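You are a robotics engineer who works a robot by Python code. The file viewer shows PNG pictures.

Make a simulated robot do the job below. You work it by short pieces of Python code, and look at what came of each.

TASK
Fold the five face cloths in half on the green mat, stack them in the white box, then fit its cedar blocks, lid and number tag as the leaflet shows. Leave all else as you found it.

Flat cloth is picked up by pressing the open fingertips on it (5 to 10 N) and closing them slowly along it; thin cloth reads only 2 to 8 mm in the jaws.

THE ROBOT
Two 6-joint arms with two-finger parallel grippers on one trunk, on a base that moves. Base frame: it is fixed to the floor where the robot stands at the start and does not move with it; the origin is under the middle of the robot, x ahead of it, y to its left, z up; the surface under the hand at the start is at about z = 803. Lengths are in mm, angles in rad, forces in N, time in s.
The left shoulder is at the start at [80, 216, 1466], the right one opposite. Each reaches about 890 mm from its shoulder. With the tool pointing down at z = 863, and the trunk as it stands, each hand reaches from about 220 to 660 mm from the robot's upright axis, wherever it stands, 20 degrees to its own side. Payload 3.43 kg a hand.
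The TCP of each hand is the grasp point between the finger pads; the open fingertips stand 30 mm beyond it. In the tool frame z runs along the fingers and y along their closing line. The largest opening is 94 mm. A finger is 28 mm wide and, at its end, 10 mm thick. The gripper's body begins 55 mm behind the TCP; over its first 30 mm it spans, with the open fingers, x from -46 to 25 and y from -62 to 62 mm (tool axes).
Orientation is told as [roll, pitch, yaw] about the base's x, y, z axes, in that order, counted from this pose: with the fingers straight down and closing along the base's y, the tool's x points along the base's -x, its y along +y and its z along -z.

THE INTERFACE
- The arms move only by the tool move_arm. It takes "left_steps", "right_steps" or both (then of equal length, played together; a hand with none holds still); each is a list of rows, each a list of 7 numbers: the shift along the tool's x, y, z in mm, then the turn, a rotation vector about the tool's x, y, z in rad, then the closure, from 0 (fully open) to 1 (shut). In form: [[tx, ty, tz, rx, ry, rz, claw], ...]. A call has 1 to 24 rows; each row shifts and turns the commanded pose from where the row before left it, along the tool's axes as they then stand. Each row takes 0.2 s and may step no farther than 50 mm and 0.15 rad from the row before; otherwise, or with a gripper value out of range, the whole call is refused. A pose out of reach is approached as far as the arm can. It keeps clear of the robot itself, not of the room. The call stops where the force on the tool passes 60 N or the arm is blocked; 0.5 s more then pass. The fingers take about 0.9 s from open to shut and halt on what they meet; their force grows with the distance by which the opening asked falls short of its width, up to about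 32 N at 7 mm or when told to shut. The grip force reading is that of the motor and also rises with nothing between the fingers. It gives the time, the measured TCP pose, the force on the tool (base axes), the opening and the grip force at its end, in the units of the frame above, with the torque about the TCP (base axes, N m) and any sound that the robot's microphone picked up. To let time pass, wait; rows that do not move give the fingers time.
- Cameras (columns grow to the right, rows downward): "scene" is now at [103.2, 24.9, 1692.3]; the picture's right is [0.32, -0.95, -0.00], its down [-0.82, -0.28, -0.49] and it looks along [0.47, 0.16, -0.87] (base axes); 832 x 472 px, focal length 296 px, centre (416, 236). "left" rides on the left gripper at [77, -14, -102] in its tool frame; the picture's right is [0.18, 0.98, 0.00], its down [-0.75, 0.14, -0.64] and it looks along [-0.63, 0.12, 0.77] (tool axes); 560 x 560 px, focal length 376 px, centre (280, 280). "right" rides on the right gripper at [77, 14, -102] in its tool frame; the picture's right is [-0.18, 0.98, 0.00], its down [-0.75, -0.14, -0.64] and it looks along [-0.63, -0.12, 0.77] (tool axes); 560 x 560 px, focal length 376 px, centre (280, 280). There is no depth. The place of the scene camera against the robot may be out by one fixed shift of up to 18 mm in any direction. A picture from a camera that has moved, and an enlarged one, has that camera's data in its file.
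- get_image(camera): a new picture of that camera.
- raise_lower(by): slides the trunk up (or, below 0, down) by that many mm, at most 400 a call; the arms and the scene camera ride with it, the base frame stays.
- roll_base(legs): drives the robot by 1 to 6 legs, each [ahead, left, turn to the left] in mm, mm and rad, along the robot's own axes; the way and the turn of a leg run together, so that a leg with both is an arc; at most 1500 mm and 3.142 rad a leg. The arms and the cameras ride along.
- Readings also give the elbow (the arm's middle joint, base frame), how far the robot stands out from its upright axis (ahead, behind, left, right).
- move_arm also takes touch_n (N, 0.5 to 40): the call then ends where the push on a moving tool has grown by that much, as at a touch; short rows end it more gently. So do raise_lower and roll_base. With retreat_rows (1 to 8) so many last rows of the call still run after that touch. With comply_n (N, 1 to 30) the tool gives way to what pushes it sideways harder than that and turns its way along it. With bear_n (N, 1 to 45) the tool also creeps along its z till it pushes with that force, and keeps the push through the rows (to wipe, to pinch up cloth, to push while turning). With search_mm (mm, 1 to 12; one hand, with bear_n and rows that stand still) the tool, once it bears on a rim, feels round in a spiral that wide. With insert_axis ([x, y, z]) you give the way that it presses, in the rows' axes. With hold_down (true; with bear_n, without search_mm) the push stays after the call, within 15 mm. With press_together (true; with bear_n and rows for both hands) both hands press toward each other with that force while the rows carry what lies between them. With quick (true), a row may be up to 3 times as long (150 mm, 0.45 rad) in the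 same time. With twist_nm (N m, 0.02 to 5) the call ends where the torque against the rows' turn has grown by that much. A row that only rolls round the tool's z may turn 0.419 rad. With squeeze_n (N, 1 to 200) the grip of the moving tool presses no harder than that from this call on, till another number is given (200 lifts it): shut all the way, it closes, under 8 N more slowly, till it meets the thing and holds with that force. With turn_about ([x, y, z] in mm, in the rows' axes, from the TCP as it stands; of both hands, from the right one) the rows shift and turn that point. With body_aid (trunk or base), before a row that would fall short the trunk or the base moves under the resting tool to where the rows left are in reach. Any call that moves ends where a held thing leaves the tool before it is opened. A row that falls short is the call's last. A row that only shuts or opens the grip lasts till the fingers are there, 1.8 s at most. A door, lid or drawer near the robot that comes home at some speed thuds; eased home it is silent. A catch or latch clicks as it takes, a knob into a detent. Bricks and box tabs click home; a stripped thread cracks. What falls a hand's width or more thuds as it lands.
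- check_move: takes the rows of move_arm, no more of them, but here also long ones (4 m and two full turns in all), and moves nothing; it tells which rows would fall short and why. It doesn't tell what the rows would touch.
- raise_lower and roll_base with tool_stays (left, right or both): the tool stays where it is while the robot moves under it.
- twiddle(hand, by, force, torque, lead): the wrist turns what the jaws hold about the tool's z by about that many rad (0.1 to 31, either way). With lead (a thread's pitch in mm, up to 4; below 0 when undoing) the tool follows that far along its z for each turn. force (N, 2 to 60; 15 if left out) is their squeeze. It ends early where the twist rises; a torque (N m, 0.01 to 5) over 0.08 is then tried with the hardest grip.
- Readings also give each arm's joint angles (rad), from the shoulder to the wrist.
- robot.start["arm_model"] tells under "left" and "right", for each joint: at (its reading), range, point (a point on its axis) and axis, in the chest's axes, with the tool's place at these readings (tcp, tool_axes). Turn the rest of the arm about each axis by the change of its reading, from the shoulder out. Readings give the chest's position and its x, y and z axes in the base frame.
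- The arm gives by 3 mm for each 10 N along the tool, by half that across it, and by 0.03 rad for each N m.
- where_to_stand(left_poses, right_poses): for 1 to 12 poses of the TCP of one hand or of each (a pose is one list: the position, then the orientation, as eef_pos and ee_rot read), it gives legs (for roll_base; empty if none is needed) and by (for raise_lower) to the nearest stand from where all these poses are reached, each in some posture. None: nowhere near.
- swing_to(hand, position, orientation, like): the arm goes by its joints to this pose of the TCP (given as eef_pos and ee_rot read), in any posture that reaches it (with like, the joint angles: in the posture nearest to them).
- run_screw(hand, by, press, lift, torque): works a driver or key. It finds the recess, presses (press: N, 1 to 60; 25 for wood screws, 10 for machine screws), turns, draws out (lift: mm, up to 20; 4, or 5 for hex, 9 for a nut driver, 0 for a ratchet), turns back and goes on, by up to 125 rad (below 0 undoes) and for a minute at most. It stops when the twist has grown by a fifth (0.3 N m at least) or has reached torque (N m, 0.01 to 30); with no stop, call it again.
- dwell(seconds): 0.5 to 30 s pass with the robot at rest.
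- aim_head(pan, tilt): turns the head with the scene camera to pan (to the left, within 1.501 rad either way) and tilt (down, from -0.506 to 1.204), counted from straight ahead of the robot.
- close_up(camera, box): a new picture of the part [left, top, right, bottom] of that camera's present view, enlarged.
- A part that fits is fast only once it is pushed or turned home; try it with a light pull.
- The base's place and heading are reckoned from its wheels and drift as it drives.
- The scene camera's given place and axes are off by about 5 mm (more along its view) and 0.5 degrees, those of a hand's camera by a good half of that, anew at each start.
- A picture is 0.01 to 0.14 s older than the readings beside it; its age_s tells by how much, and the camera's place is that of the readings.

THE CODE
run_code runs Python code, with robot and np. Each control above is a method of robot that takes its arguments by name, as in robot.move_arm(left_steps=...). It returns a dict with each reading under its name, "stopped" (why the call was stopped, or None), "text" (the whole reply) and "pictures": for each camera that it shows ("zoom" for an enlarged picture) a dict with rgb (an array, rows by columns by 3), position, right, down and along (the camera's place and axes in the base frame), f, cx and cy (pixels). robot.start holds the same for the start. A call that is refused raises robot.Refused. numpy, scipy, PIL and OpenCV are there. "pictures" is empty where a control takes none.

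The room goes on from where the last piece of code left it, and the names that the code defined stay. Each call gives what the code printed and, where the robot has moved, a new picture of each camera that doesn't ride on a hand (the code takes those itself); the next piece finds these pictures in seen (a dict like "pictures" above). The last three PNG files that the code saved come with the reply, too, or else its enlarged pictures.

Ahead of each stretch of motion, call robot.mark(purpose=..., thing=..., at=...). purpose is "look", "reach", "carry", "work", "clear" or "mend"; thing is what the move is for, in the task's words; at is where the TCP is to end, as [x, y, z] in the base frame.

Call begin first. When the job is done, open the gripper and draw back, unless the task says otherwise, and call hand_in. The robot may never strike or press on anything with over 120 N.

Request:
begin()

```text
The code runs in /workdir/runs/start0.
t: 0.0
left_eef_pos: [550.0, 168.0, 997.9]
left_ee_rot: [0.0, 0.0, 0.0]
left_ft_force: [0.0, 0.0, 0.0]
left_torque: [0.0, 0.0, 0.0]
left_finger_gap: 93.9
left_gripper_force: 0.1
left_joint angles: [-0.101, 0.351, 0.0, 1.541, 0.0, -1.892, 0.101]
left_elbow: [238.0, 200.0, 1138.0]
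right_eef_pos: [396.0, -234.6, 990.3]
right_ee_rot: [0.003, 0.0, 0.0]
right_ft_force: [0.0, 0.0, 0.0]
right_torque: [0.0, 0.0, 0.0]
right_finger_gap: 93.9
right_gripper_force: 0.0
right_joint angles: [0.063, -0.073, 0.0, 2.058, 0.003, -1.984, -0.061]
right_elbow: [91.0, -216.0, 1102.0]
trunk travel left (down, up): [-797.0, 43.0]
robot x, y, heading: [0.4, 0.8, 0.002]
stands out: [600.0, 330.0, 300.0, 300.0]
chest position: [0.3, 0.0, 1465.8]
chest axes: [[1.0, 0.0, -0.0002], [0.0, 1.0, 0.0], [0.0002, 0.0, 1.0]]
head pan, tilt: [0.33, 1.052]
at 0 s; pictures: scene
```

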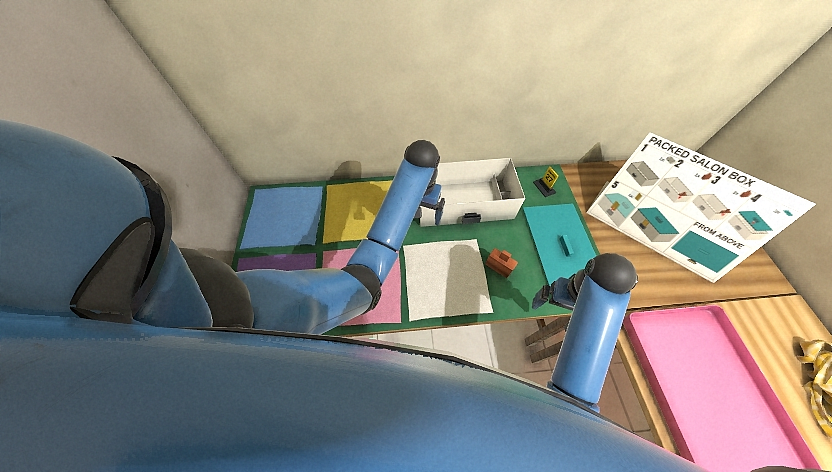

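```python
from PIL import Image
import os
print(robot.start.keys())
sc = robot.start['pictures']['scene']
for k,v in sc.items():
    if k!='rgb': print(k,v)
def save(p,name):
    Image.fromarray(np.asarray(p['rgb']).astype('uint8')).save(name)
r=robot.close_up(camera='scene',box=[580,125,820,290]); z=r['pictures']['zoom']; print(z['rgb'].shape); save(z,'leaf.png')
r=robot.close_up(camera='scene',box=[400,140,620,330]); save(r['pictures']['zoom'],'box.png')
r=robot.close_up(camera='scene',box=[220,150,500,340]); save(r['pictures']['zoom'],'cl.png')
print(robot.start['arm_model'])
```

```text
dict_keys(['stopped', 'text', 't', 'left_eef_pos', 'left_ee_rot', 'left_ft_force', 'left_torque', 'left_finger_gap', 'left_gripper_force', 'left_joint angles', 'left_elbow', 'right_eef_pos', 'right_ee_rot', 'right_ft_force', 'right_torque', 'right_finger_gap', 'right_gripper_force', 'right_joint angles', 'right_elbow', 'trunk travel left (down, up)', 'robot x, y, heading', 'stands out', 'chest position', 'chest axes', 'head pan, tilt', 'pictures', 'arm_model'])
position [ 103.2   24.9 1692.3]
right [ 3.247e-01 -9.458e-01 -1.000e-04]
down [-0.8218 -0.2821 -0.495 ]
along [ 0.4682  0.1608 -0.8689]
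f 295.6
cx 416.0
cy 236.0
age_s 0.074
(472, 832, 3)
{'left': {'at': [-0.10105, 0.35029, 0.0, 1.54113, 0.00017, -1.89124, 0.10053], 'range': [[-1.8675, 1.8675], [-1.15192, 2.16421], [0.0, 0.0], [0.03491, 2.56563], [-2.86234, 2.86234], [-2.00713, 2.00713], [-3.00197, 3.00197]], 'point': [[79.7, 215.7, 102.1], [79.7, 215.7, 0.2], [116.9, 211.9, -101.9], [238.1, 199.6, -327.5], [345.7, 188.7, -330.5], [549.5, 168.0, -262.4], [549.6, 168.0, -332.4]], 'axis': [[-0.0002, 0.0, 1.0], [-0.1009, -0.9949, 0.0], [0.0, 0.0, 0.0], [-0.1009, -0.9949, 0.0], [-0.9441, 0.0957, -0.3154], [-0.1009, -0.9949, 0.0001], [-0.0005, 0.0002, 1.0]], 'slides': [False, False, False, False, False, False, False], 'tcp': [549.6, 168.0, -467.4], 'tool_axes': [[-1.0, 0.0006, -0.0005], [0.0006, 1.0, -0.0002], [0.0005, -0.0002, -1.0]]}, 'right': {'at': [0.06231, -0.07261, 0.0, 2.05722, 0.00419, -1.98409, -0.06091], 'range': [[-1.8675, 1.8675], [-1.15192, 2.16421], [0.0, 0.0], [0.03491, 2.56563], [-2.86234, 2.86234], [-2.00713, 2.00713], [-3.00197, 3.00197]], 'point': [[79.7, -215.6, 102.1], [79.7, -215.6, 0.2], [71.9, -215.1, -108.2], [90.4, -216.3, -363.9], [198.1, -223.0, -356.9], [395.4, -235.3, -270.1], [395.5, -235.1, -340.1]], 'axis': [[0.0002, 0.0, -1.0], [-0.0623, -0.9981, 0.0], [0.0, 0.0, 0.0], [-0.0623, -0.9981, 0.0], [0.9137, -0.057, 0.4023], [-0.0606, -0.9982, -0.0038], [0.001, 0.0038, -1.0]], 'slides': [False, False, False, False, False, False, False], 'tcp': [395.6, -234.5, -475.1], 'tool_axes': [[-1.0, -0.0002, -0.001], [-0.0002, 1.0, 0.0038], [0.001, 0.0038, -1.0]]}}
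at 0 s; pictures: leaf.png, box.png, cl.png
```

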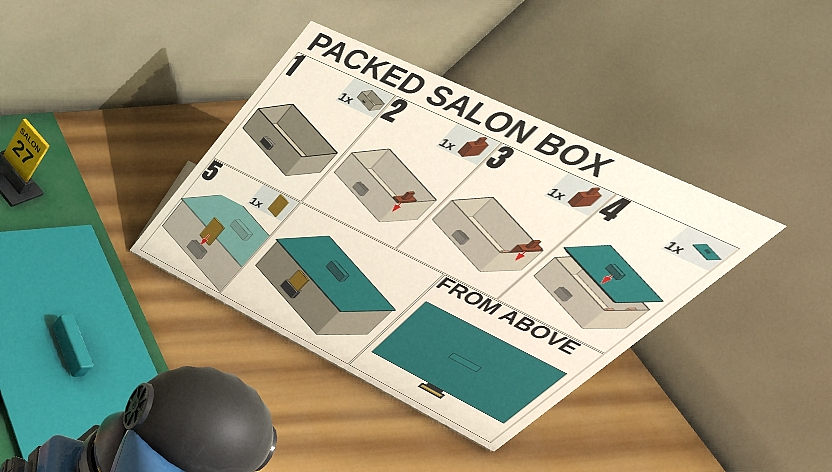

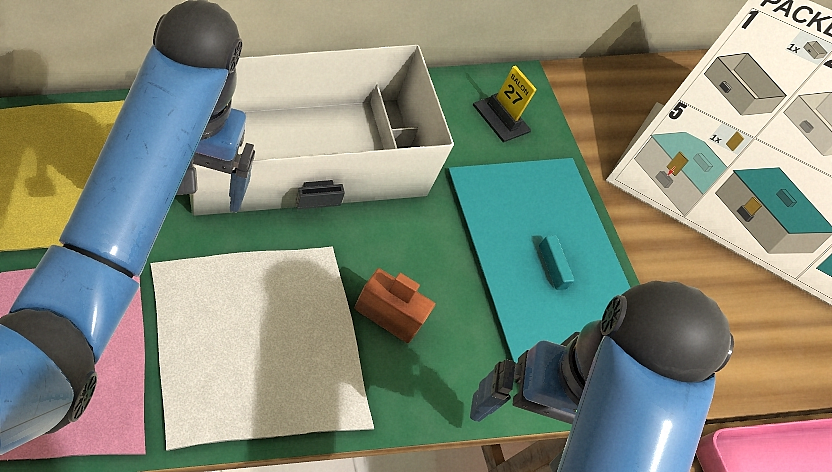

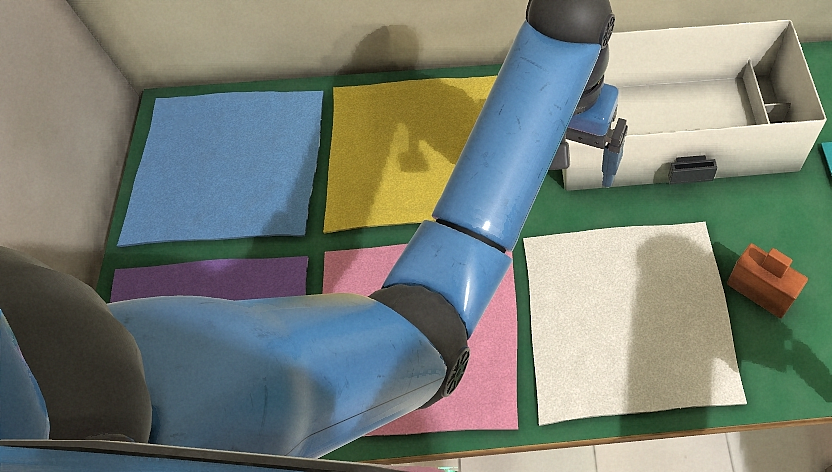

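```python
r=robot.close_up(camera='scene',box=[610,140,730,210]); save(r['pictures']['zoom'],'a.png')
r=robot.close_up(camera='scene',box=[665,165,795,240]); save(r['pictures']['zoom'],'b.png')
r=robot.close_up(camera='scene',box=[590,185,750,280]); save(r['pictures']['zoom'],'c.png')
```

```text
at 0 s; pictures: a.png, b.png, c.png
```

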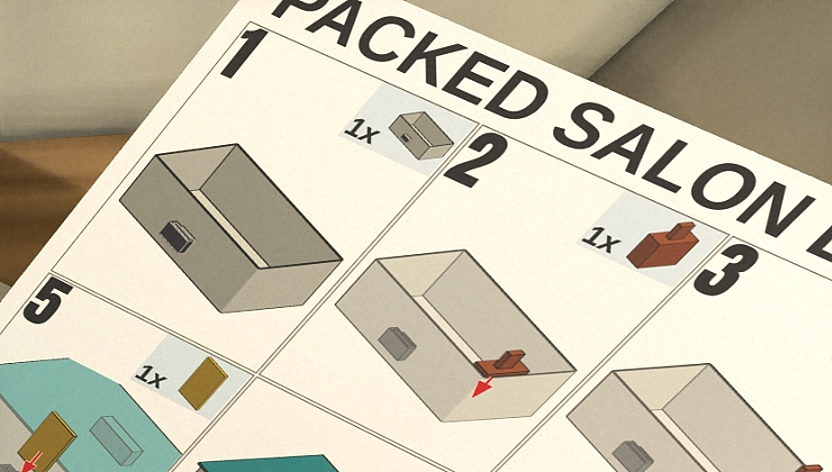

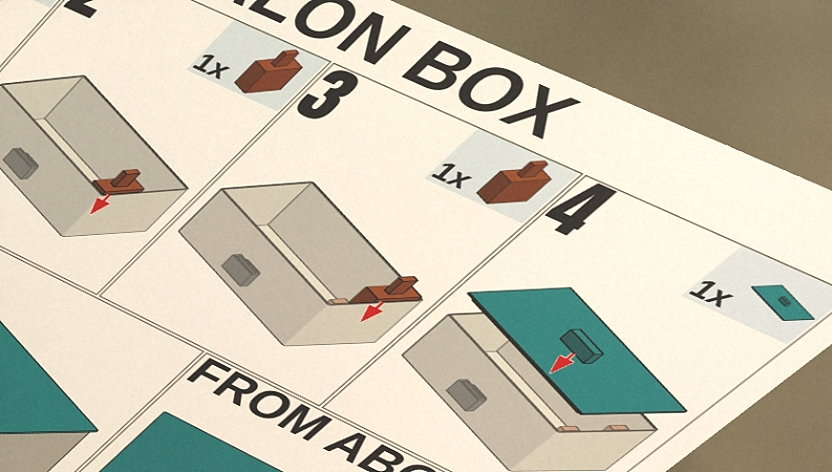

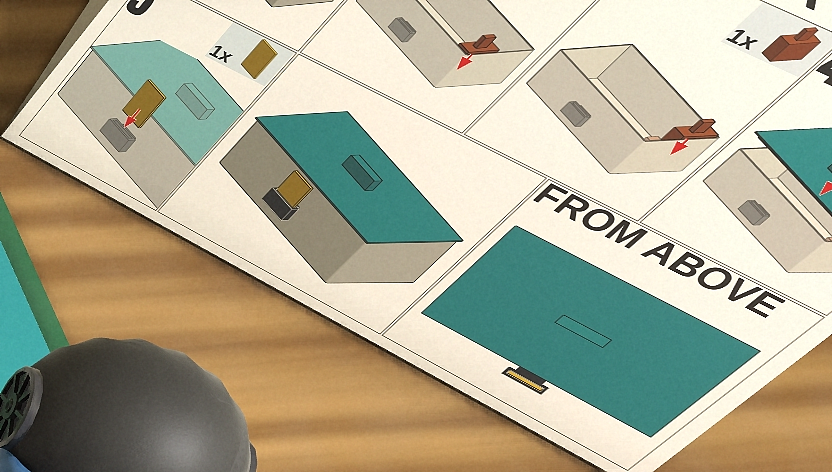

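```python
L0=robot.get_image(camera='left')['pictures']['left']; save(L0,'a.png')
R0=robot.get_image(camera='right')['pictures']['right']; save(R0,'b.png')
r=robot.close_up(camera='scene',box=[440,150,580,230]); save(r['pictures']['zoom'],'c.png')
for P in (L0,R0): print({k:v for k,v in P.items() if k!='rgb'})
```

```text
{'position': array([ 473.4,  153.5, 1099.8]), 'right': array([-1.821e-01,  9.833e-01, -4.000e-04]), 'down': array([0.7539, 0.1399, 0.6419]), 'along': array([ 0.6312,  0.1166, -0.7667]), 'f': 376.4, 'cx': 280.0, 'cy': 280.0, 'age_s': 0.083}
{'position': array([ 319. , -220. , 1091.9]), 'right': array([0.1854, 0.9826, 0.0034]), 'down': array([ 0.7532, -0.1444,  0.6419]), 'along': array([ 0.6312, -0.1165, -0.7668]), 'f': 376.4, 'cx': 280.0, 'cy': 280.0, 'age_s': 0.071}
at 0 s; pictures: a.png, b.png, c.png
```

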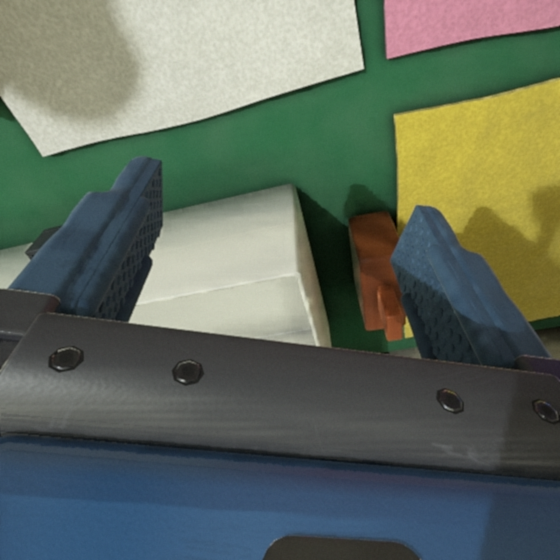

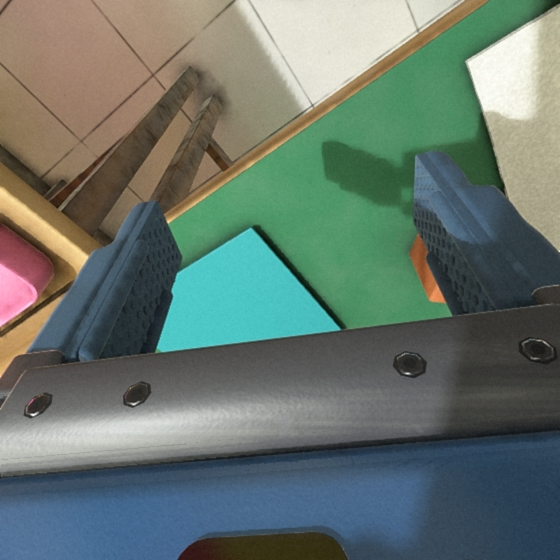

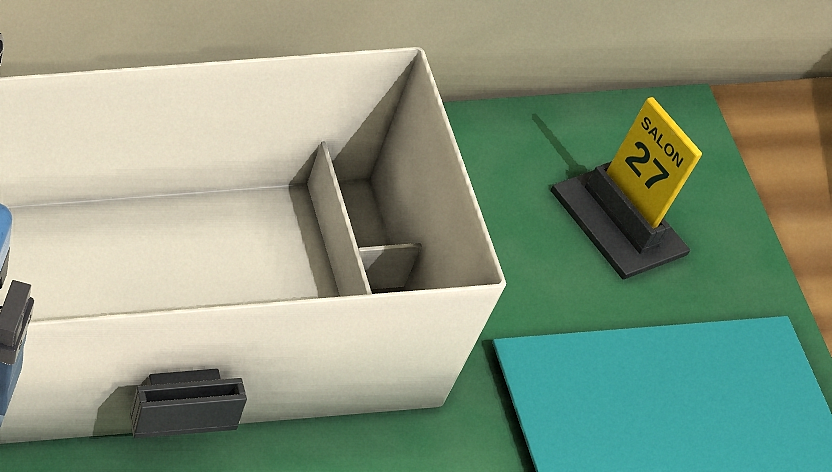

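```python
import cv2
from scipy.spatial.transform import Rotation as Rot
def ray(P,u,v):
    d=np.array(P['along'])+ (u-P['cx'])/P['f']*np.array(P['right'])+(v-P['cy'])/P['f']*np.array(P['down'])
    return np.array(P['position'],float),d/np.linalg.norm(d)
def unp(P,u,v,z=803):
    o,d=ray(P,u,v); return o+d*(z-o[2])/d[2]
def proj(P,X):
    X=np.asarray(X,float); d=X-np.array(P['position'])
    a=d@np.array(P['along'])
    return np.stack([P['cx']+P['f']*(d@np.array(P['right']))/a, P['cy']+P['f']*(d@np.array(P['down']))/a],-1)
def tri(obs):
    A=np.zeros((3,3));b=np.zeros(3)
    for P,u,v in obs:
        o,d=ray(P,u,v); M=np.eye(3)-np.outer(d,d); A+=M;b+=M@o
    X=np.linalg.solve(A,b)
    return X,[np.round(proj(P,X)-[u,v],1) for P,u,v in obs]
def top(P,x0,x1,y0,y1,z=803,s=1.0,grid=50,name=None):
    # picture up = +x, left = +y
    H=int((x1-x0)*s);W=int((y1-y0)*s)
    xs=x1-(np.arange(H)+.5)/s; ys=y1-(np.arange(W)+.5)/s
    X=np.stack([np.repeat(xs[:,None],W,1),np.repeat(ys[None],H,0),np.full((H,W),float(z))],-1)
    uv=proj(P,X).astype('float32')
    im=cv2.remap(np.ascontiguousarray(P['rgb']).astype('uint8'),uv[...,0]-0.5,uv[...,1]-0.5,cv2.INTER_CUBIC)
    im=im.copy()
    if grid:
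        for x in np.arange(np.ceil(x0/grid)*grid,x1,grid):
            r=int((x1-x)*s); ov=im.copy(); cv2.line(ov,(0,r),(W,r),(255,0,0),1); im=cv2.addWeighted(ov,.35,im,.65,0); cv2.putText(im,str(int(x)),(2,r-2),0,.4,(255,0,0),1)
        for y in np.arange(np.ceil(y0/grid)*grid,y1,grid):
            c=int((y1-y)*s); ov=im.copy(); cv2.line(ov,(c,0),(c,H),(255,0,0),1); im=cv2.addWeighted(ov,.35,im,.65,0); cv2.putText(im,str(int(y)),(c+2,12),0,.4,(255,0,0),1)
    if name: Image.fromarray(im).save(name)
    return im
S0=robot.get_image(camera='scene')['pictures']['scene']
Z=robot.close_up(camera='scene',box=[220,120,640,358])['pictures']['zoom']
print({k:v for k,v in Z.items() if k!='rgb'})
top(Z,50,1050,-500,900,s=0.9,grid=100,name='a.png')
for n,(u,v) in dict(m1=(250,186),m2=(560,165),m3=(610,275),m4=(330,337),m5=(545,317)).items(): print(n,unp(S0,u,v).round())
```

```text
{'position': array([ 103.2,   24.9, 1692.3]), 'right': array([ 3.247e-01, -9.458e-01, -1.000e-04]), 'down': array([-0.8218, -0.2821, -0.495 ]), 'along': array([ 0.4682,  0.1608, -0.8689]), 'f': 585.5, 'cx': 388.3, 'cy': 230.1, 'age_s': 0.074}
m1 [584. 863. 803.]
m2 [1080. -250.  803.]
m3 [ 648. -448.  803.]
m4 [183. 316. 803.]
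m5 [ 444. -267.  803.]
at 0 s; pictures: a.png
```

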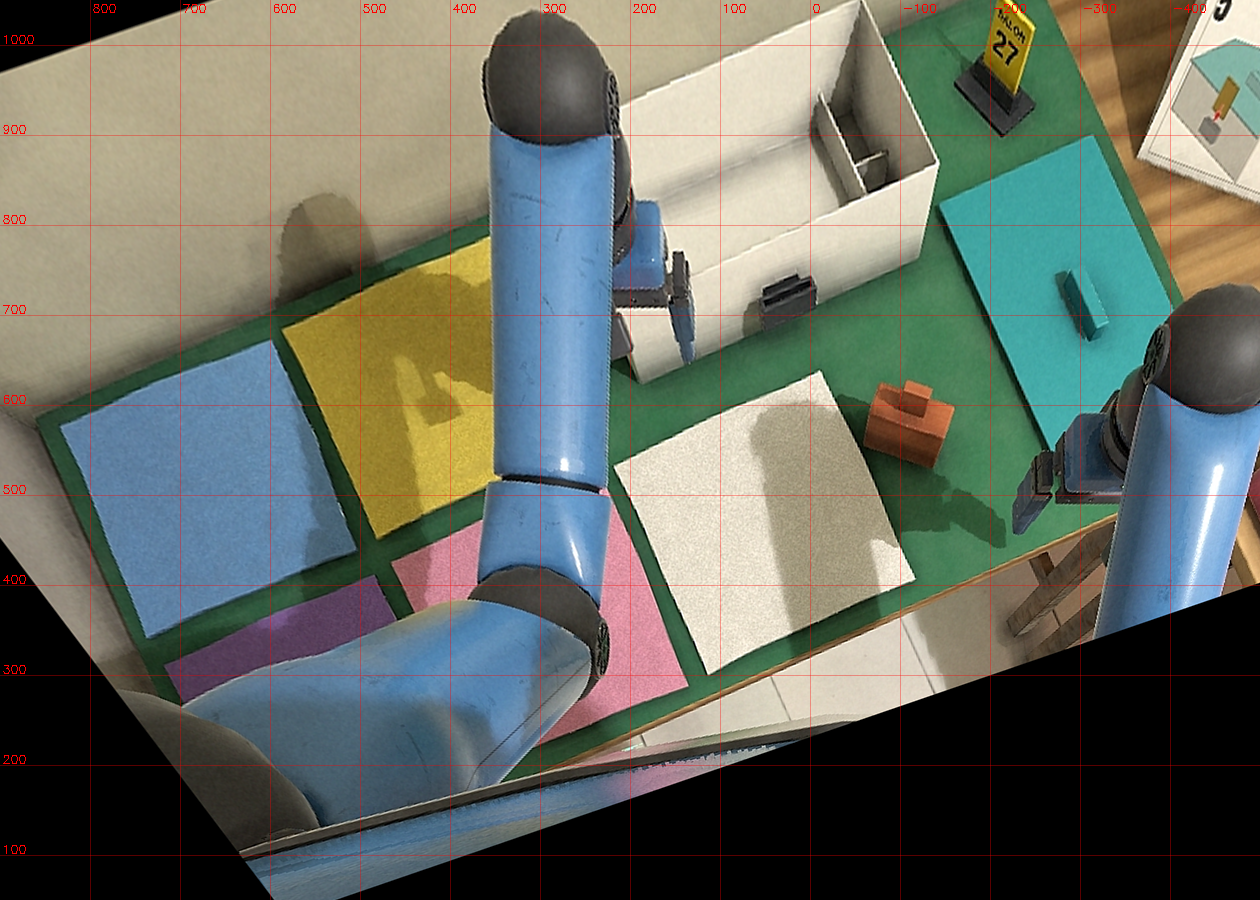

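```python
def cu(cam,box,name=None):
    z=robot.close_up(camera=cam,box=[int(b) for b in box])['pictures']['zoom']
    if name: save(z,name)
    return z
Zb=cu('scene',[400,150,540,230],'a.png')
Zc=cu('scene',[390,232,550,323],'b.png')
Zl=cu('scene',[490,195,660,291],'c.png')
for P in (Zb,Zc,Zl): print(P['rgb'].shape,P['f'],P['cx'],P['cy'])
```

```text
(472, 832, 3) 1743.9 97.4 507.4
(472, 832, 3) 1533.1 135.9 20.7
(472, 832, 3) 1446.6 -362.2 201.7
at 0 s; pictures: a.png, b.png, c.png
```

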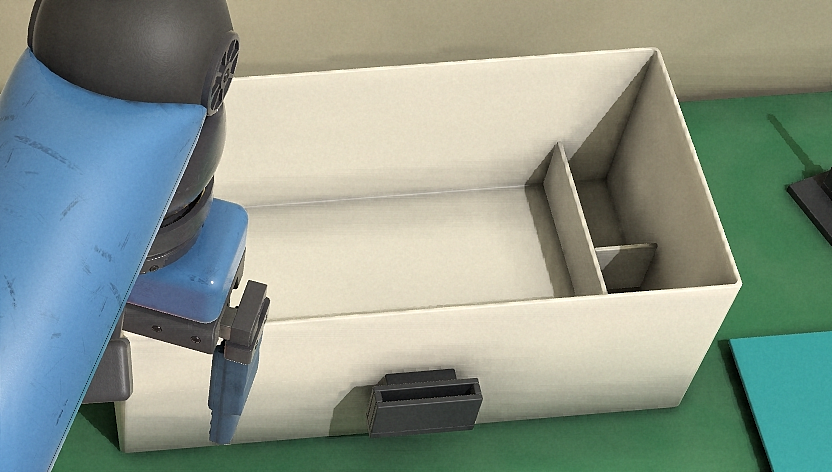

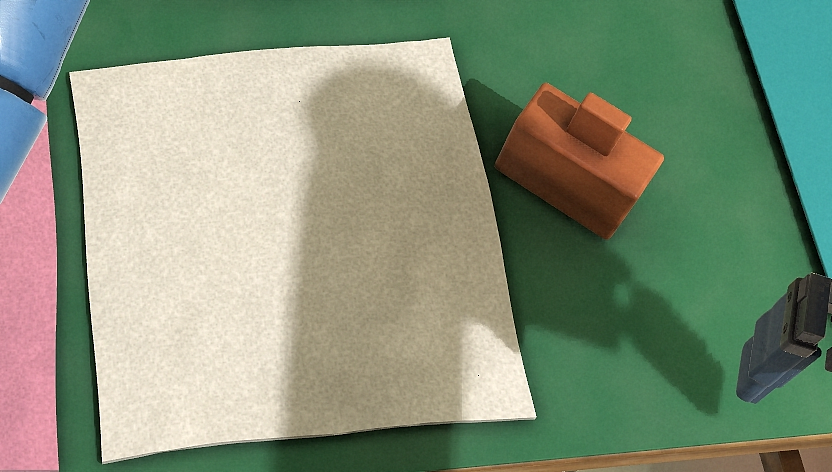

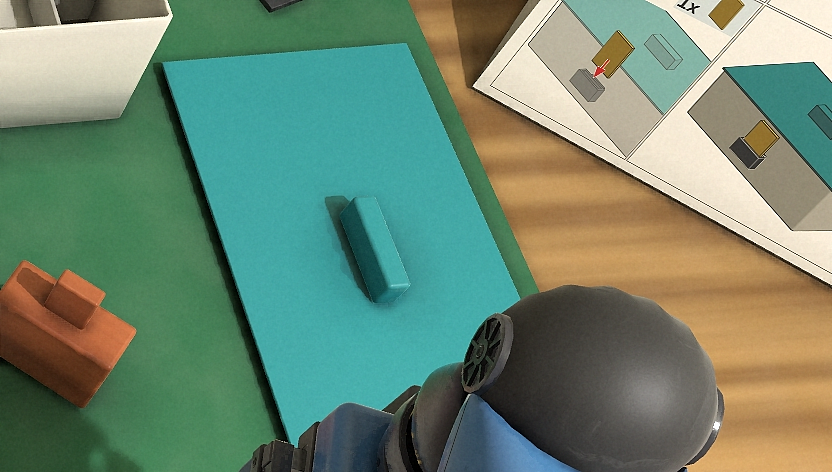

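```python
np.set_printoptions(precision=1,suppress=True,linewidth=160)
print(tri([(Zc,70,72),(L0,364,70)]))
print(tri([(Zc,450,38),(L0,45,156)]))
print(tri([(Zc,536,418),(R0,466,61)]))
print('box BL',tri([(Zb,122,452),(L0,292,183)]))
for P,u,v in [(Zc,70,72),(L0,364,70),(Zc,450,38),(L0,45,156),(Zc,536,418),(R0,466,61),(Zc,103,463)]: print(unp(P,u,v,806))
bl=unp(Zb,122,452); br=unp(Zb,680,406); print('box',bl,br,np.linalg.norm(br-bl),np.degrees(np.arctan2(*(bl-br)[[0,1]])))
print(unp(L0,292,183))
for h in (100,110,115,120,125,130):
    print(h,unp(Zb,741,284,803+h),unp(Zb,657,47,803+h),unp(L0,298,274,803+h))
# mat edges
a=unp(S0,250,186);b=unp(S0,560,165); print(np.degrees(np.arctan2(*(a-b)[[0,1]])))
a=unp(R0,180,213);b=unp(R0,466,0); print(a,b,np.degrees(np.arctan2(*(b-a)[[0,1]])))
```

```text
(array([511.8, 210.3, 845. ]), [array([-2.3, -1.1]), array([-2.5, -0.8])])
(array([627.4, -10.6, 808.9]), [array([-3.8,  7.8]), array([-1.7,  7. ])])
(array([ 391.1, -113.6,  828.7]), [array([-1.2, 11.2]), array([ 1.5, 10.7])])
box BL (array([578.1, 177.3, 877.2]), [array([-6. ,  1.1]), array([-5.1,  1.7])])
[530.3 217.1 806. ]
[517.8 220.9 806. ]
[635.7 -11.7 806. ]
[622.6  -9.8 806. ]
[ 405.4 -116.5  806. ]
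[ 390.5 -106.2  806. ]
[299.6 112.3 806. ]
box [623.2 187.9 803. ] [ 764.2 -122.   803. ] 340.48746869005424 -24.45970694492903
[610.7 189.1 803. ]
100 [ 782.5 -124.2  903. ] [947.1 -48.  903. ] [628.  194.4 903. ]
110 [ 773.9 -122.3  913. ] [936.4 -47.1 913. ] [620.2 192.3 913. ]
115 [ 769.6 -121.3  918. ] [931.1 -46.7 918. ] [616.2 191.3 918. ]
120 [ 765.3 -120.4  923. ] [925.8 -46.2 923. ] [612.3 190.2 923. ]
125 [ 761.  -119.4  928. ] [920.4 -45.7 928. ] [608.4 189.2 928. ]
130 [ 756.7 -118.5  933. ] [915.1 -45.3 933. ] [604.5 188.1 933. ]
-23.99445225274163
[ 465.7 -335.3  803. ] [ 356.8 -109.2  803. ] -25.729257830154566
at 0 s; pictures: none, as the robot has not moved
```

```python
z1=cu('left',[20,0,400,200],'a.png')
z2=cu('left',[320,160,460,360],'b.png')
z3=cu('scene',[400,290,500,330],'c.png')
```

```text
at 0 s; pictures: a.png, b.png, c.png
```

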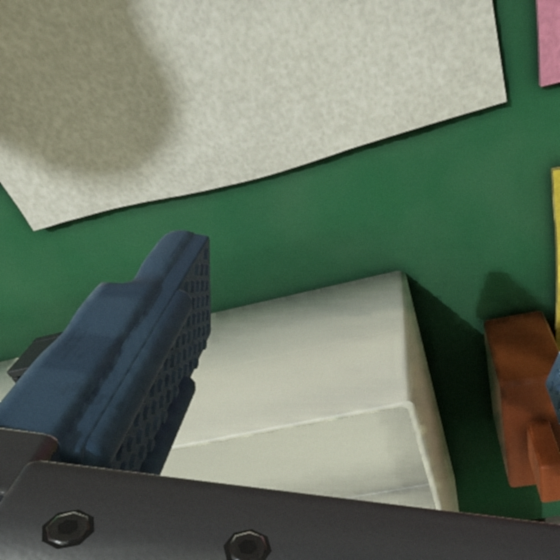

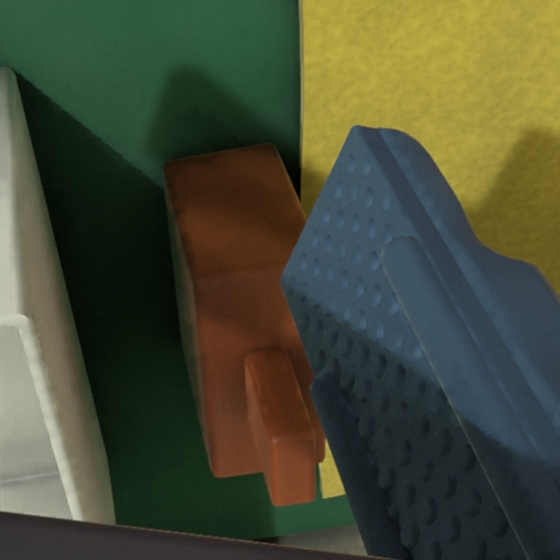

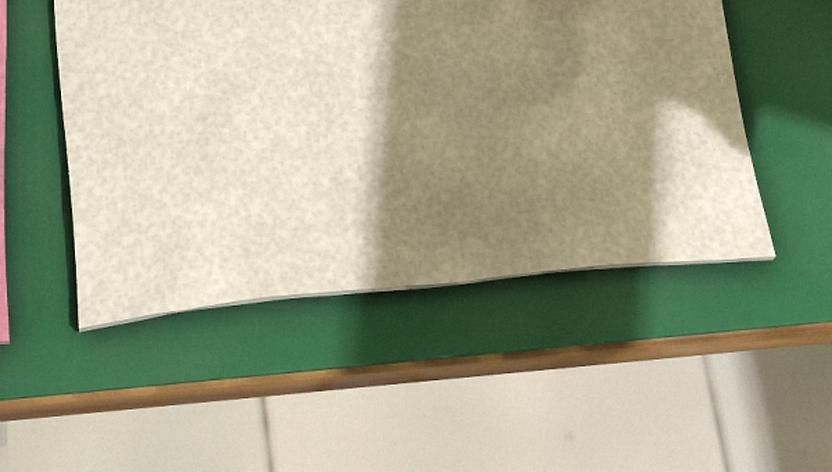

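```python
from scipy.optimize import least_squares
AM=robot.start['arm_model']
R0m=np.diag([-1.,1,-1])
def Rrpy(rpy): return Rot.from_euler('xyz',rpy).as_matrix()@R0m
def rpyR(R): return Rot.from_matrix(R@R0m.T).as_euler('xyz')
def fk(h,q):
    m=AM[h]; R=np.eye(3); p=np.zeros(3); pts=[]
    for i in range(7):
        a=np.array(m['axis'][i]); c=np.array(m['point'][i])
        pts.append(R@c+p)
        if np.linalg.norm(a)<.5: continue
        Ri=Rot.from_rotvec(a/np.linalg.norm(a)*(q[i]-m['at'][i])).as_matrix()
        p=p+R@(c-Ri@c); R=R@Ri
    return R@np.array(m['tcp'])+p, R@np.array(m['tool_axes']).T, np.array(pts)
IDX=[0,1,3,4,5,6]
def ik(h,p,R,q0=None):
    m=AM[h]; rg=np.array(m['range'])[IDX]
    q0=np.array(m['at'] if q0 is None else q0,float)
    def f(x):
        q=np.zeros(7);q[IDX]=x; pp,RR,_=fk(h,q)
        return np.r_[pp-p,200*Rot.from_matrix(RR@R.T).as_rotvec()]
    s=least_squares(f,np.clip(q0[IDX],rg[:,0]+1e-3,rg[:,1]-1e-3),bounds=(rg[:,0],rg[:,1]))
    q=np.zeros(7);q[IDX]=s.x
    return q,np.linalg.norm(s.fun)
TH=np.radians(24.3)
def T2B(n,t,z): return np.array([n*np.cos(TH)-t*np.sin(TH),n*np.sin(TH)+t*np.cos(TH),z])
def B2T(p): p=np.asarray(p,float); return np.array([p[0]*np.cos(TH)+p[1]*np.sin(TH),-p[0]*np.sin(TH)+p[1]*np.cos(TH),p[2]])
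def corr(P,d=(-9,4,-8)):
    Q=dict(P); Q['position']=np.array(P['position'])+np.array(d); return Q
def topT(P,n0,n1,t0,t1,z=805,s=1.0,grid=50,name=None):
    Q=dict(P)
    for k in ('position','right','down','along'): Q[k]=B2T(P[k])
    return top(Q,n0,n1,t0,t1,z,s,grid,name)
topT(corr(S0),100,1000,-1000,650,s=0.8,grid=100,name='a.png')
print(B2T(unp(L0,349,216)),B2T(unp(L0,391,212)),B2T(unp(L0,395,114)),B2T(unp(L0,385,59)),B2T(unp(L0,364,70)),B2T(unp(L0,45,156)),B2T(unp(R0,466,61)),B2T(unp(L0,292,183)))
print(B2T(unp(R0,180,213)),B2T(unp(R0,466,0)))
print('legs',B2T(unp(R0,190,70,0)),B2T(unp(R0,213,98,0)))
```

```text
[677.7 -36.1 803. ] [682.6   0.9 803. ] [598.6   8.4 803. ] [560.2   3.4 803. ] [563.5 -11.3 803. ] [ 564.1 -267.2  803. ] [ 313.3 -256.7  803. ] [634.4 -78.9 803. ]
[ 286.5 -497.2  803. ] [ 280.2 -246.4  803. ]
legs [ 239.4 -637.8    0. ] [ 323.9 -633.9    0. ]
at 0 s; pictures: a.png
```

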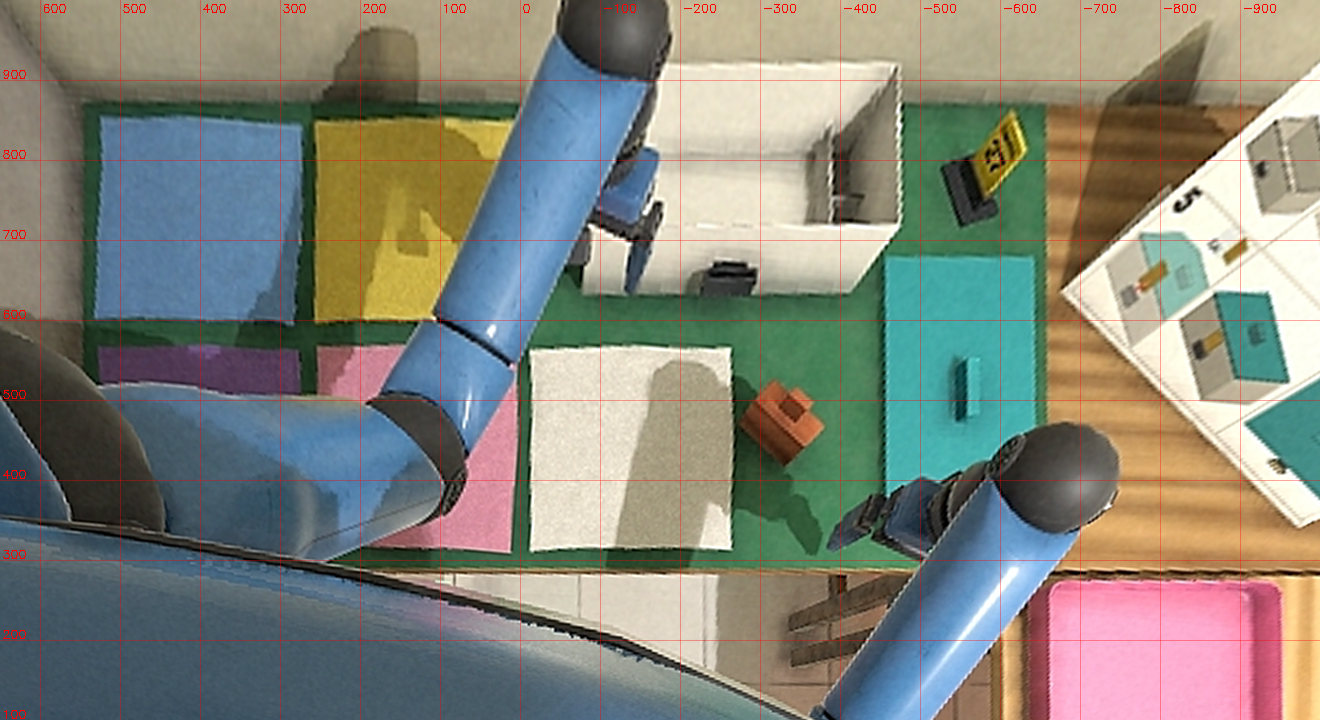

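```python
np.set_printoptions(precision=2,suppress=True,linewidth=160)
def pose(n,t,z,yaw=0,pitch=0,roll=0): 
    return [float(v) for v in list(T2B(n,t,z))+[roll,pitch,yaw+TH]]
for lp,rp in [([pose(723,-224,840)],None),(None,[pose(723,-224,840)]),([pose(840,500,835)],[pose(840,300,835)]),([pose(840,500,835),pose(330,500,835)],[pose(840,300,835),pose(330,300,835),pose(723,-224,840)]),([pose(1000,100,835)],None),([pose(950,100,1000)],[pose(950,-100,1000)])]:
    kw={}
    if lp: kw['left_poses']=lp
    if rp: kw['right_poses']=rp
    try:
        r=robot.where_to_stand(**kw); print(r['text'])
    except Exception as e: print('ERR',e)
```

```text
legs: [[225.0, -150.0, 0.0]]
by: -100.0
legs: [[150.0, 0.0, 0.0], [0.0, 0.0, 0.524]]
by: -200.0
legs: None
by: None
legs: None
by: None
legs: None
by: None
legs: None
by: None
at 0 s; pictures: scene
```

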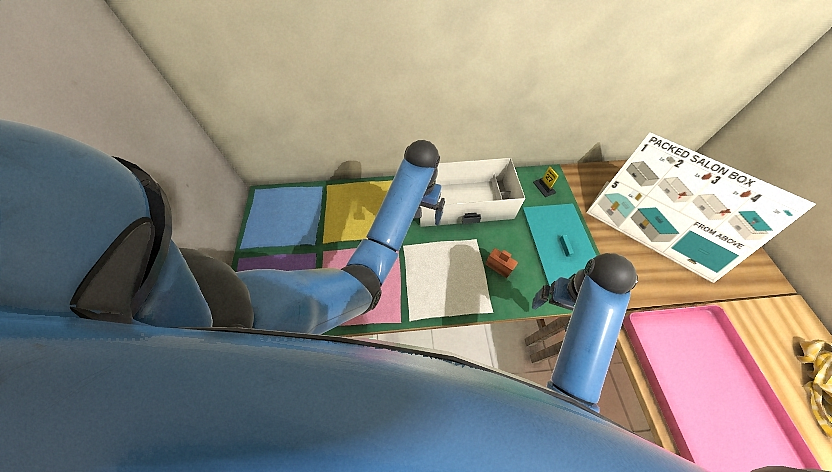

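```python
def wts(lp,rp):
    kw={}
    if lp: kw['left_poses']=lp
    if rp: kw['right_poses']=rp
    r=robot.where_to_stand(**kw)
    if r['legs'] is None: return None
    x=y=h=0
    for a,l,tn in r['legs']:
        x+=a*np.cos(h)-l*np.sin(h); y+=a*np.sin(h)+l*np.cos(h); h+=tn
    return B2T([x,y,0])[:2].round(), round(h-TH,2), r['by'], r['legs']
for lp,rp in [(None,[pose(700,400,840)]),(None,[pose(750,450,840)]),([pose(750,450,840)],None),([pose(780,100,840)],None),([pose(800,100,900)],None),([pose(820,100,900)],None),([pose(840,100,900)],None),([pose(620,480,840)],[pose(620,300,840)]),([pose(780,480,840)],[pose(780,300,840)]),([pose(620,480,840)],[pose(620,300,840),pose(723,-224,840)])]:
    print(wts(lp,rp))
```

```text
(array([ 62., 137.]), np.float64(1.15), -200.0, [[0.0, 150.0, 0.0], [0.0, 0.0, 1.571]])
(array([ 93., 205.]), np.float64(1.15), -200.0, [[0.0, 225.0, 0.0], [0.0, 0.0, 1.571]])
(array([130., 106.]), np.float64(-0.42), -200.0, [[75.0, 150.0, 0.0]])
(array([137., -62.]), np.float64(-0.42), -200.0, [[150.0, 0.0, 0.0]])
(array([137., -62.]), np.float64(-0.42), -100.0, [[150.0, 0.0, 0.0]])
(array([130., 106.]), np.float64(-0.95), -100.0, [[75.0, 150.0, 0.0], [0.0, 0.0, -0.524]])
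(array([130., 106.]), np.float64(-0.95), -100.0, [[75.0, 150.0, 0.0], [0.0, 0.0, -0.524]])
(array([ 93., 205.]), np.float64(0.1), -200.0, [[0.0, 225.0, 0.0], [0.0, 0.0, 0.524]])
None
(array([161., 174.]), np.float64(0.1), -100.0, [[75.0, 225.0, 0.0], [0.0, 0.0, 0.524]])
at 0 s; pictures: scene
```

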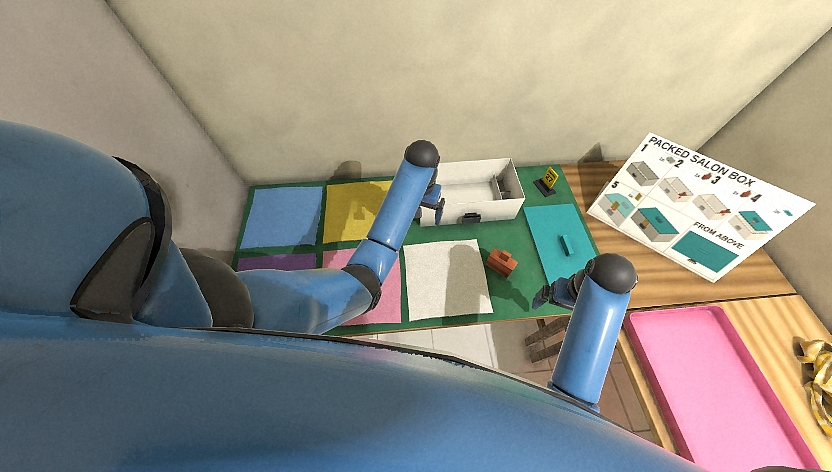

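```python
pts=[]
for x0 in (40,125,205,280):
    yc=int(156-(x0+45-45)*86/319)
    z=cu('left',[x0,yc-46,x0+93,yc+47])
    im=z['rgb'].astype(float); g=cv2.GaussianBlur(im[...,0],(0,0),1.5)
    for u in range(4,556,4):
        col=g[:,u]; 
        idx=np.where(col>100)[0]
        if len(idx)==0: continue
        # first drop from the top
        k=np.argmax(col<85)
        if k<3: continue
        thr=(col[max(k-14,0)]+col[min(k+6,559)])/2
        kk=k+6
        kk=min(kk,559)
        while kk>0 and col[kk]<thr: kk-=1
        if kk>=559: continue
        v=kk+(col[kk]-thr)/(col[kk]-col[kk+1]+1e-9)
        pts.append(B2T(unp(z,u,v,806)))
pts=np.array(pts); pts=pts[(pts[:,0]>550)&(pts[:,0]<580)]
im=np.full((600,1300,3),255,np.uint8)
for n,t,_ in pts: cv2.circle(im,(int((-t)*4.6+20),int(300-(n-563)*50)),1,(0,0,0),-1)
for t in range(0,-280,-20): cv2.putText(im,str(t),(int(-t*4.6+20),590),0,.4,(255,0,0),1)
Image.fromarray(im).save('a.png')
```

```text
at 0 s; pictures: a.png
```

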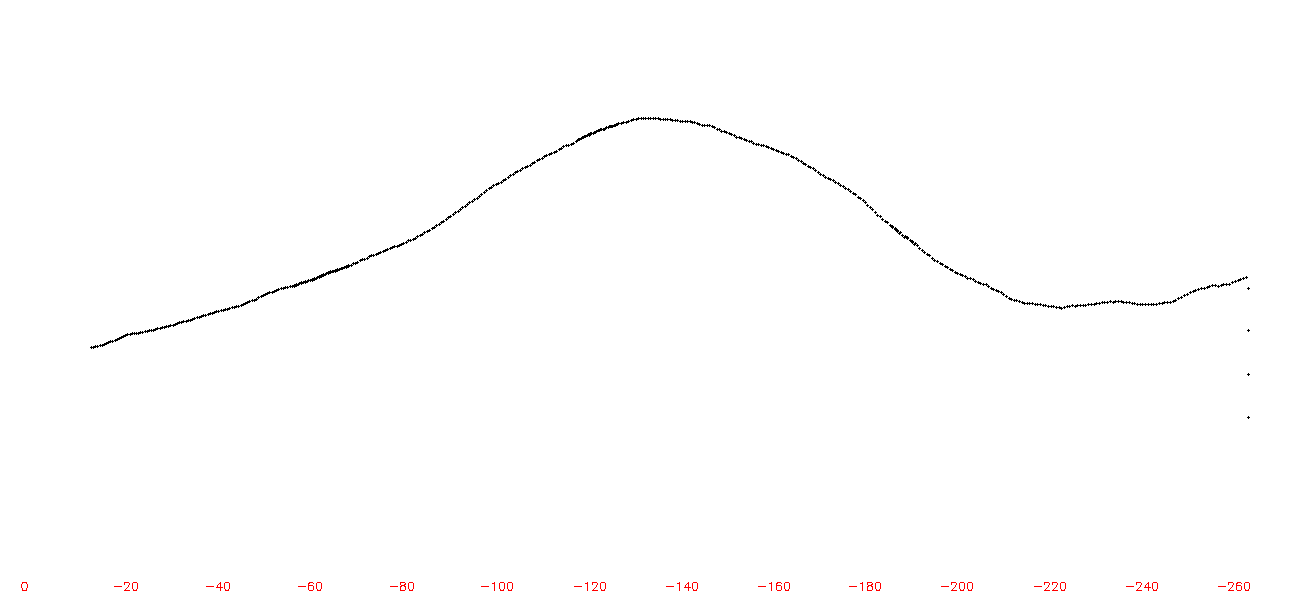

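```python
ST=dict(robot.start)
def upd(r):
    for k,v in r.items():
        if k not in('pictures','text'): ST[k]=v
    return r
def cur(h):
    p=B2T(ST[h+'_eef_pos']); R=Rot.from_euler('z',-TH).as_matrix()@Rrpy(ST[h+'_ee_rot']); return p,R
def status():
    for h in('left','right'):
        p,R=cur(h)
        print(h,p.round(1),np.degrees(rpyR(R)).round(1),'F',B2T(ST[h+'_ft_force']).round(1),'gap',ST[h+'_finger_gap'],'gf',ST[h+'_gripper_force'],'q',np.round(ST[h+'_joint angles'],2))
    x,y,hd=ST['robot x, y, heading']; print('t',ST['t'],'base',B2T([x,y,0])[:2].round(1),round(hd-TH,3),'chest z',ST['chest position'][2],'stopped',ST['stopped'])
def mark(purpose,thing,at): robot.mark(purpose=purpose,thing=thing,at=[float(v) for v in T2B(*at)])
def drive_leg(n,t,dh=0.):
    x,y,hd=ST['robot x, y, heading']; d=T2B(n,t,0)[:2]-[x,y]
    c,s=np.cos(hd),np.sin(hd); d=np.array([c*d[0]+s*d[1],-s*d[0]+c*d[1]]); th=TH+dh-hd
    if abs(th)>1e-4:
        M=np.array([[np.sin(th),-(1-np.cos(th))],[1-np.cos(th),np.sin(th)]])/th; d=np.linalg.solve(M,d)
    return [float(d[0]),float(d[1]),float(th)]
leg=drive_leg(80,-170); print(leg)
mark('reach','white face cloth',(338,-138,835))
r=upd(robot.roll_base(legs=[leg])); print(r['text']); status()
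```

```text
[114.12406406906783, -151.28617523316925, 0.4221150082346221]
t: 1.9
left_eef_pos: [579.3, 248.4, 998.7]
left_ee_rot: [-0.002, -0.002, 0.401]
left_ft_force: [-0.1, 1.6, -1.1]
left_torque: [-0.19, -0.03, -0.02]
left_finger_gap: 93.9
left_gripper_force: 0.0
left_joint angles: [-0.101, 0.351, 0.0, 1.541, 0.0, -1.892, 0.101]
left_elbow: [283.0, 154.0, 1138.0]
right_eef_pos: [595.0, -182.4, 991.7]
right_ee_rot: [0.002, -0.002, 0.403]
right_ft_force: [2.2, 1.0, 0.0]
right_torque: [0.06, 0.47, -0.1]
right_finger_gap: 93.9
right_gripper_force: 0.1
right_joint angles: [0.063, -0.073, 0.0, 2.058, 0.003, -1.984, -0.061]
right_elbow: [309.1, -286.0, 1102.0]
trunk travel left (down, up): [-797.0, 43.0]
robot x, y, heading: [141.4, -122.5, 0.405]
stands out: [590.0, 380.0, 360.0, 380.0]
chest position: [137.9, -120.8, 1465.8]
chest axes: [[0.9202, 0.3914, 0.0019], [-0.3914, 0.9202, -0.0023], [-0.0026, 0.0014, 1.0]]
head pan, tilt: [0.33, 1.052]
left [630.2 -12.  998.7] [-0.1 -0.1 -1.3] F [ 0.6  1.5 -1.1] gap 93.9 gf 0.0 q [-0.1   0.35  0.    1.54  0.   -1.89  0.1 ]
right [ 467.2 -411.1  991.7] [ 0.1 -0.1 -1.2] F [2.4 0.  0. ] gap 93.9 gf 0.1 q [ 0.06 -0.07  0.    2.06  0.   -1.98 -0.06]
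t 1.9 base [  78.5 -169.8] -0.019 chest z 1465.8 stopped None
at 2 s; pictures: scene
```

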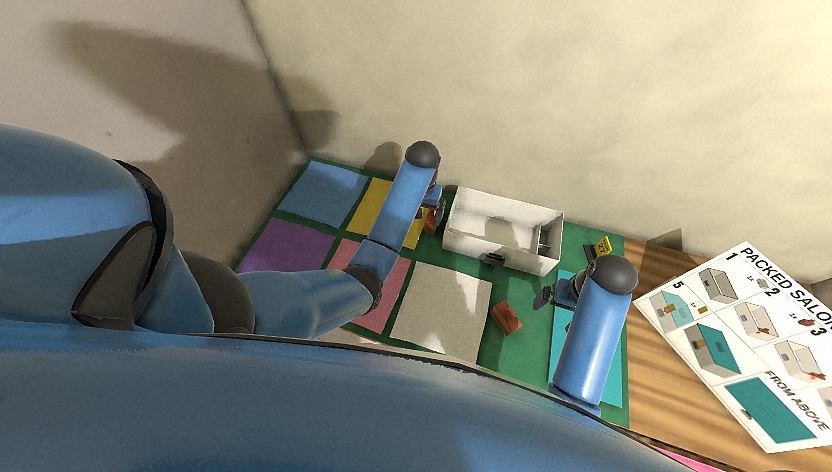

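```python
r=robot.get_image(camera='scene'); S1=r['pictures']['scene']; print(r['text']); print({k:v for k,v in S1.items() if k!='rgb'})
Z1=cu('scene',[230,140,650,378])
hd=ST['robot x, y, heading'][2]
DS=np.array([-9,4,-8.])
def corr(P,d=None):
    hd=ST['robot x, y, heading'][2]
    Q=dict(P); Q['position']=np.array(P['position'])+Rot.from_euler('z',hd).apply(DS if d is None else d); return Q
topT(corr(Z1),250,950,-700,620,s=1.0,grid=50,name='a.png')
L1=robot.get_image(camera='left')['pictures']['left']; save(L1,'b.png')
R1=robot.get_image(camera='right')['pictures']['right']; save(R1,'c.png')
```

```text
taken
{'position': array([ 222.1,  -57.3, 1692.5]), 'right': array([ 0.67, -0.74,  0.  ]), 'down': array([-0.64, -0.58, -0.5 ]), 'along': array([ 0.37,  0.33, -0.87]), 'f': 295.6, 'cx': 416.0, 'cy': 236.0, 'age_s': 0.092}
at 2 s; pictures: a.png, b.png, c.png
```

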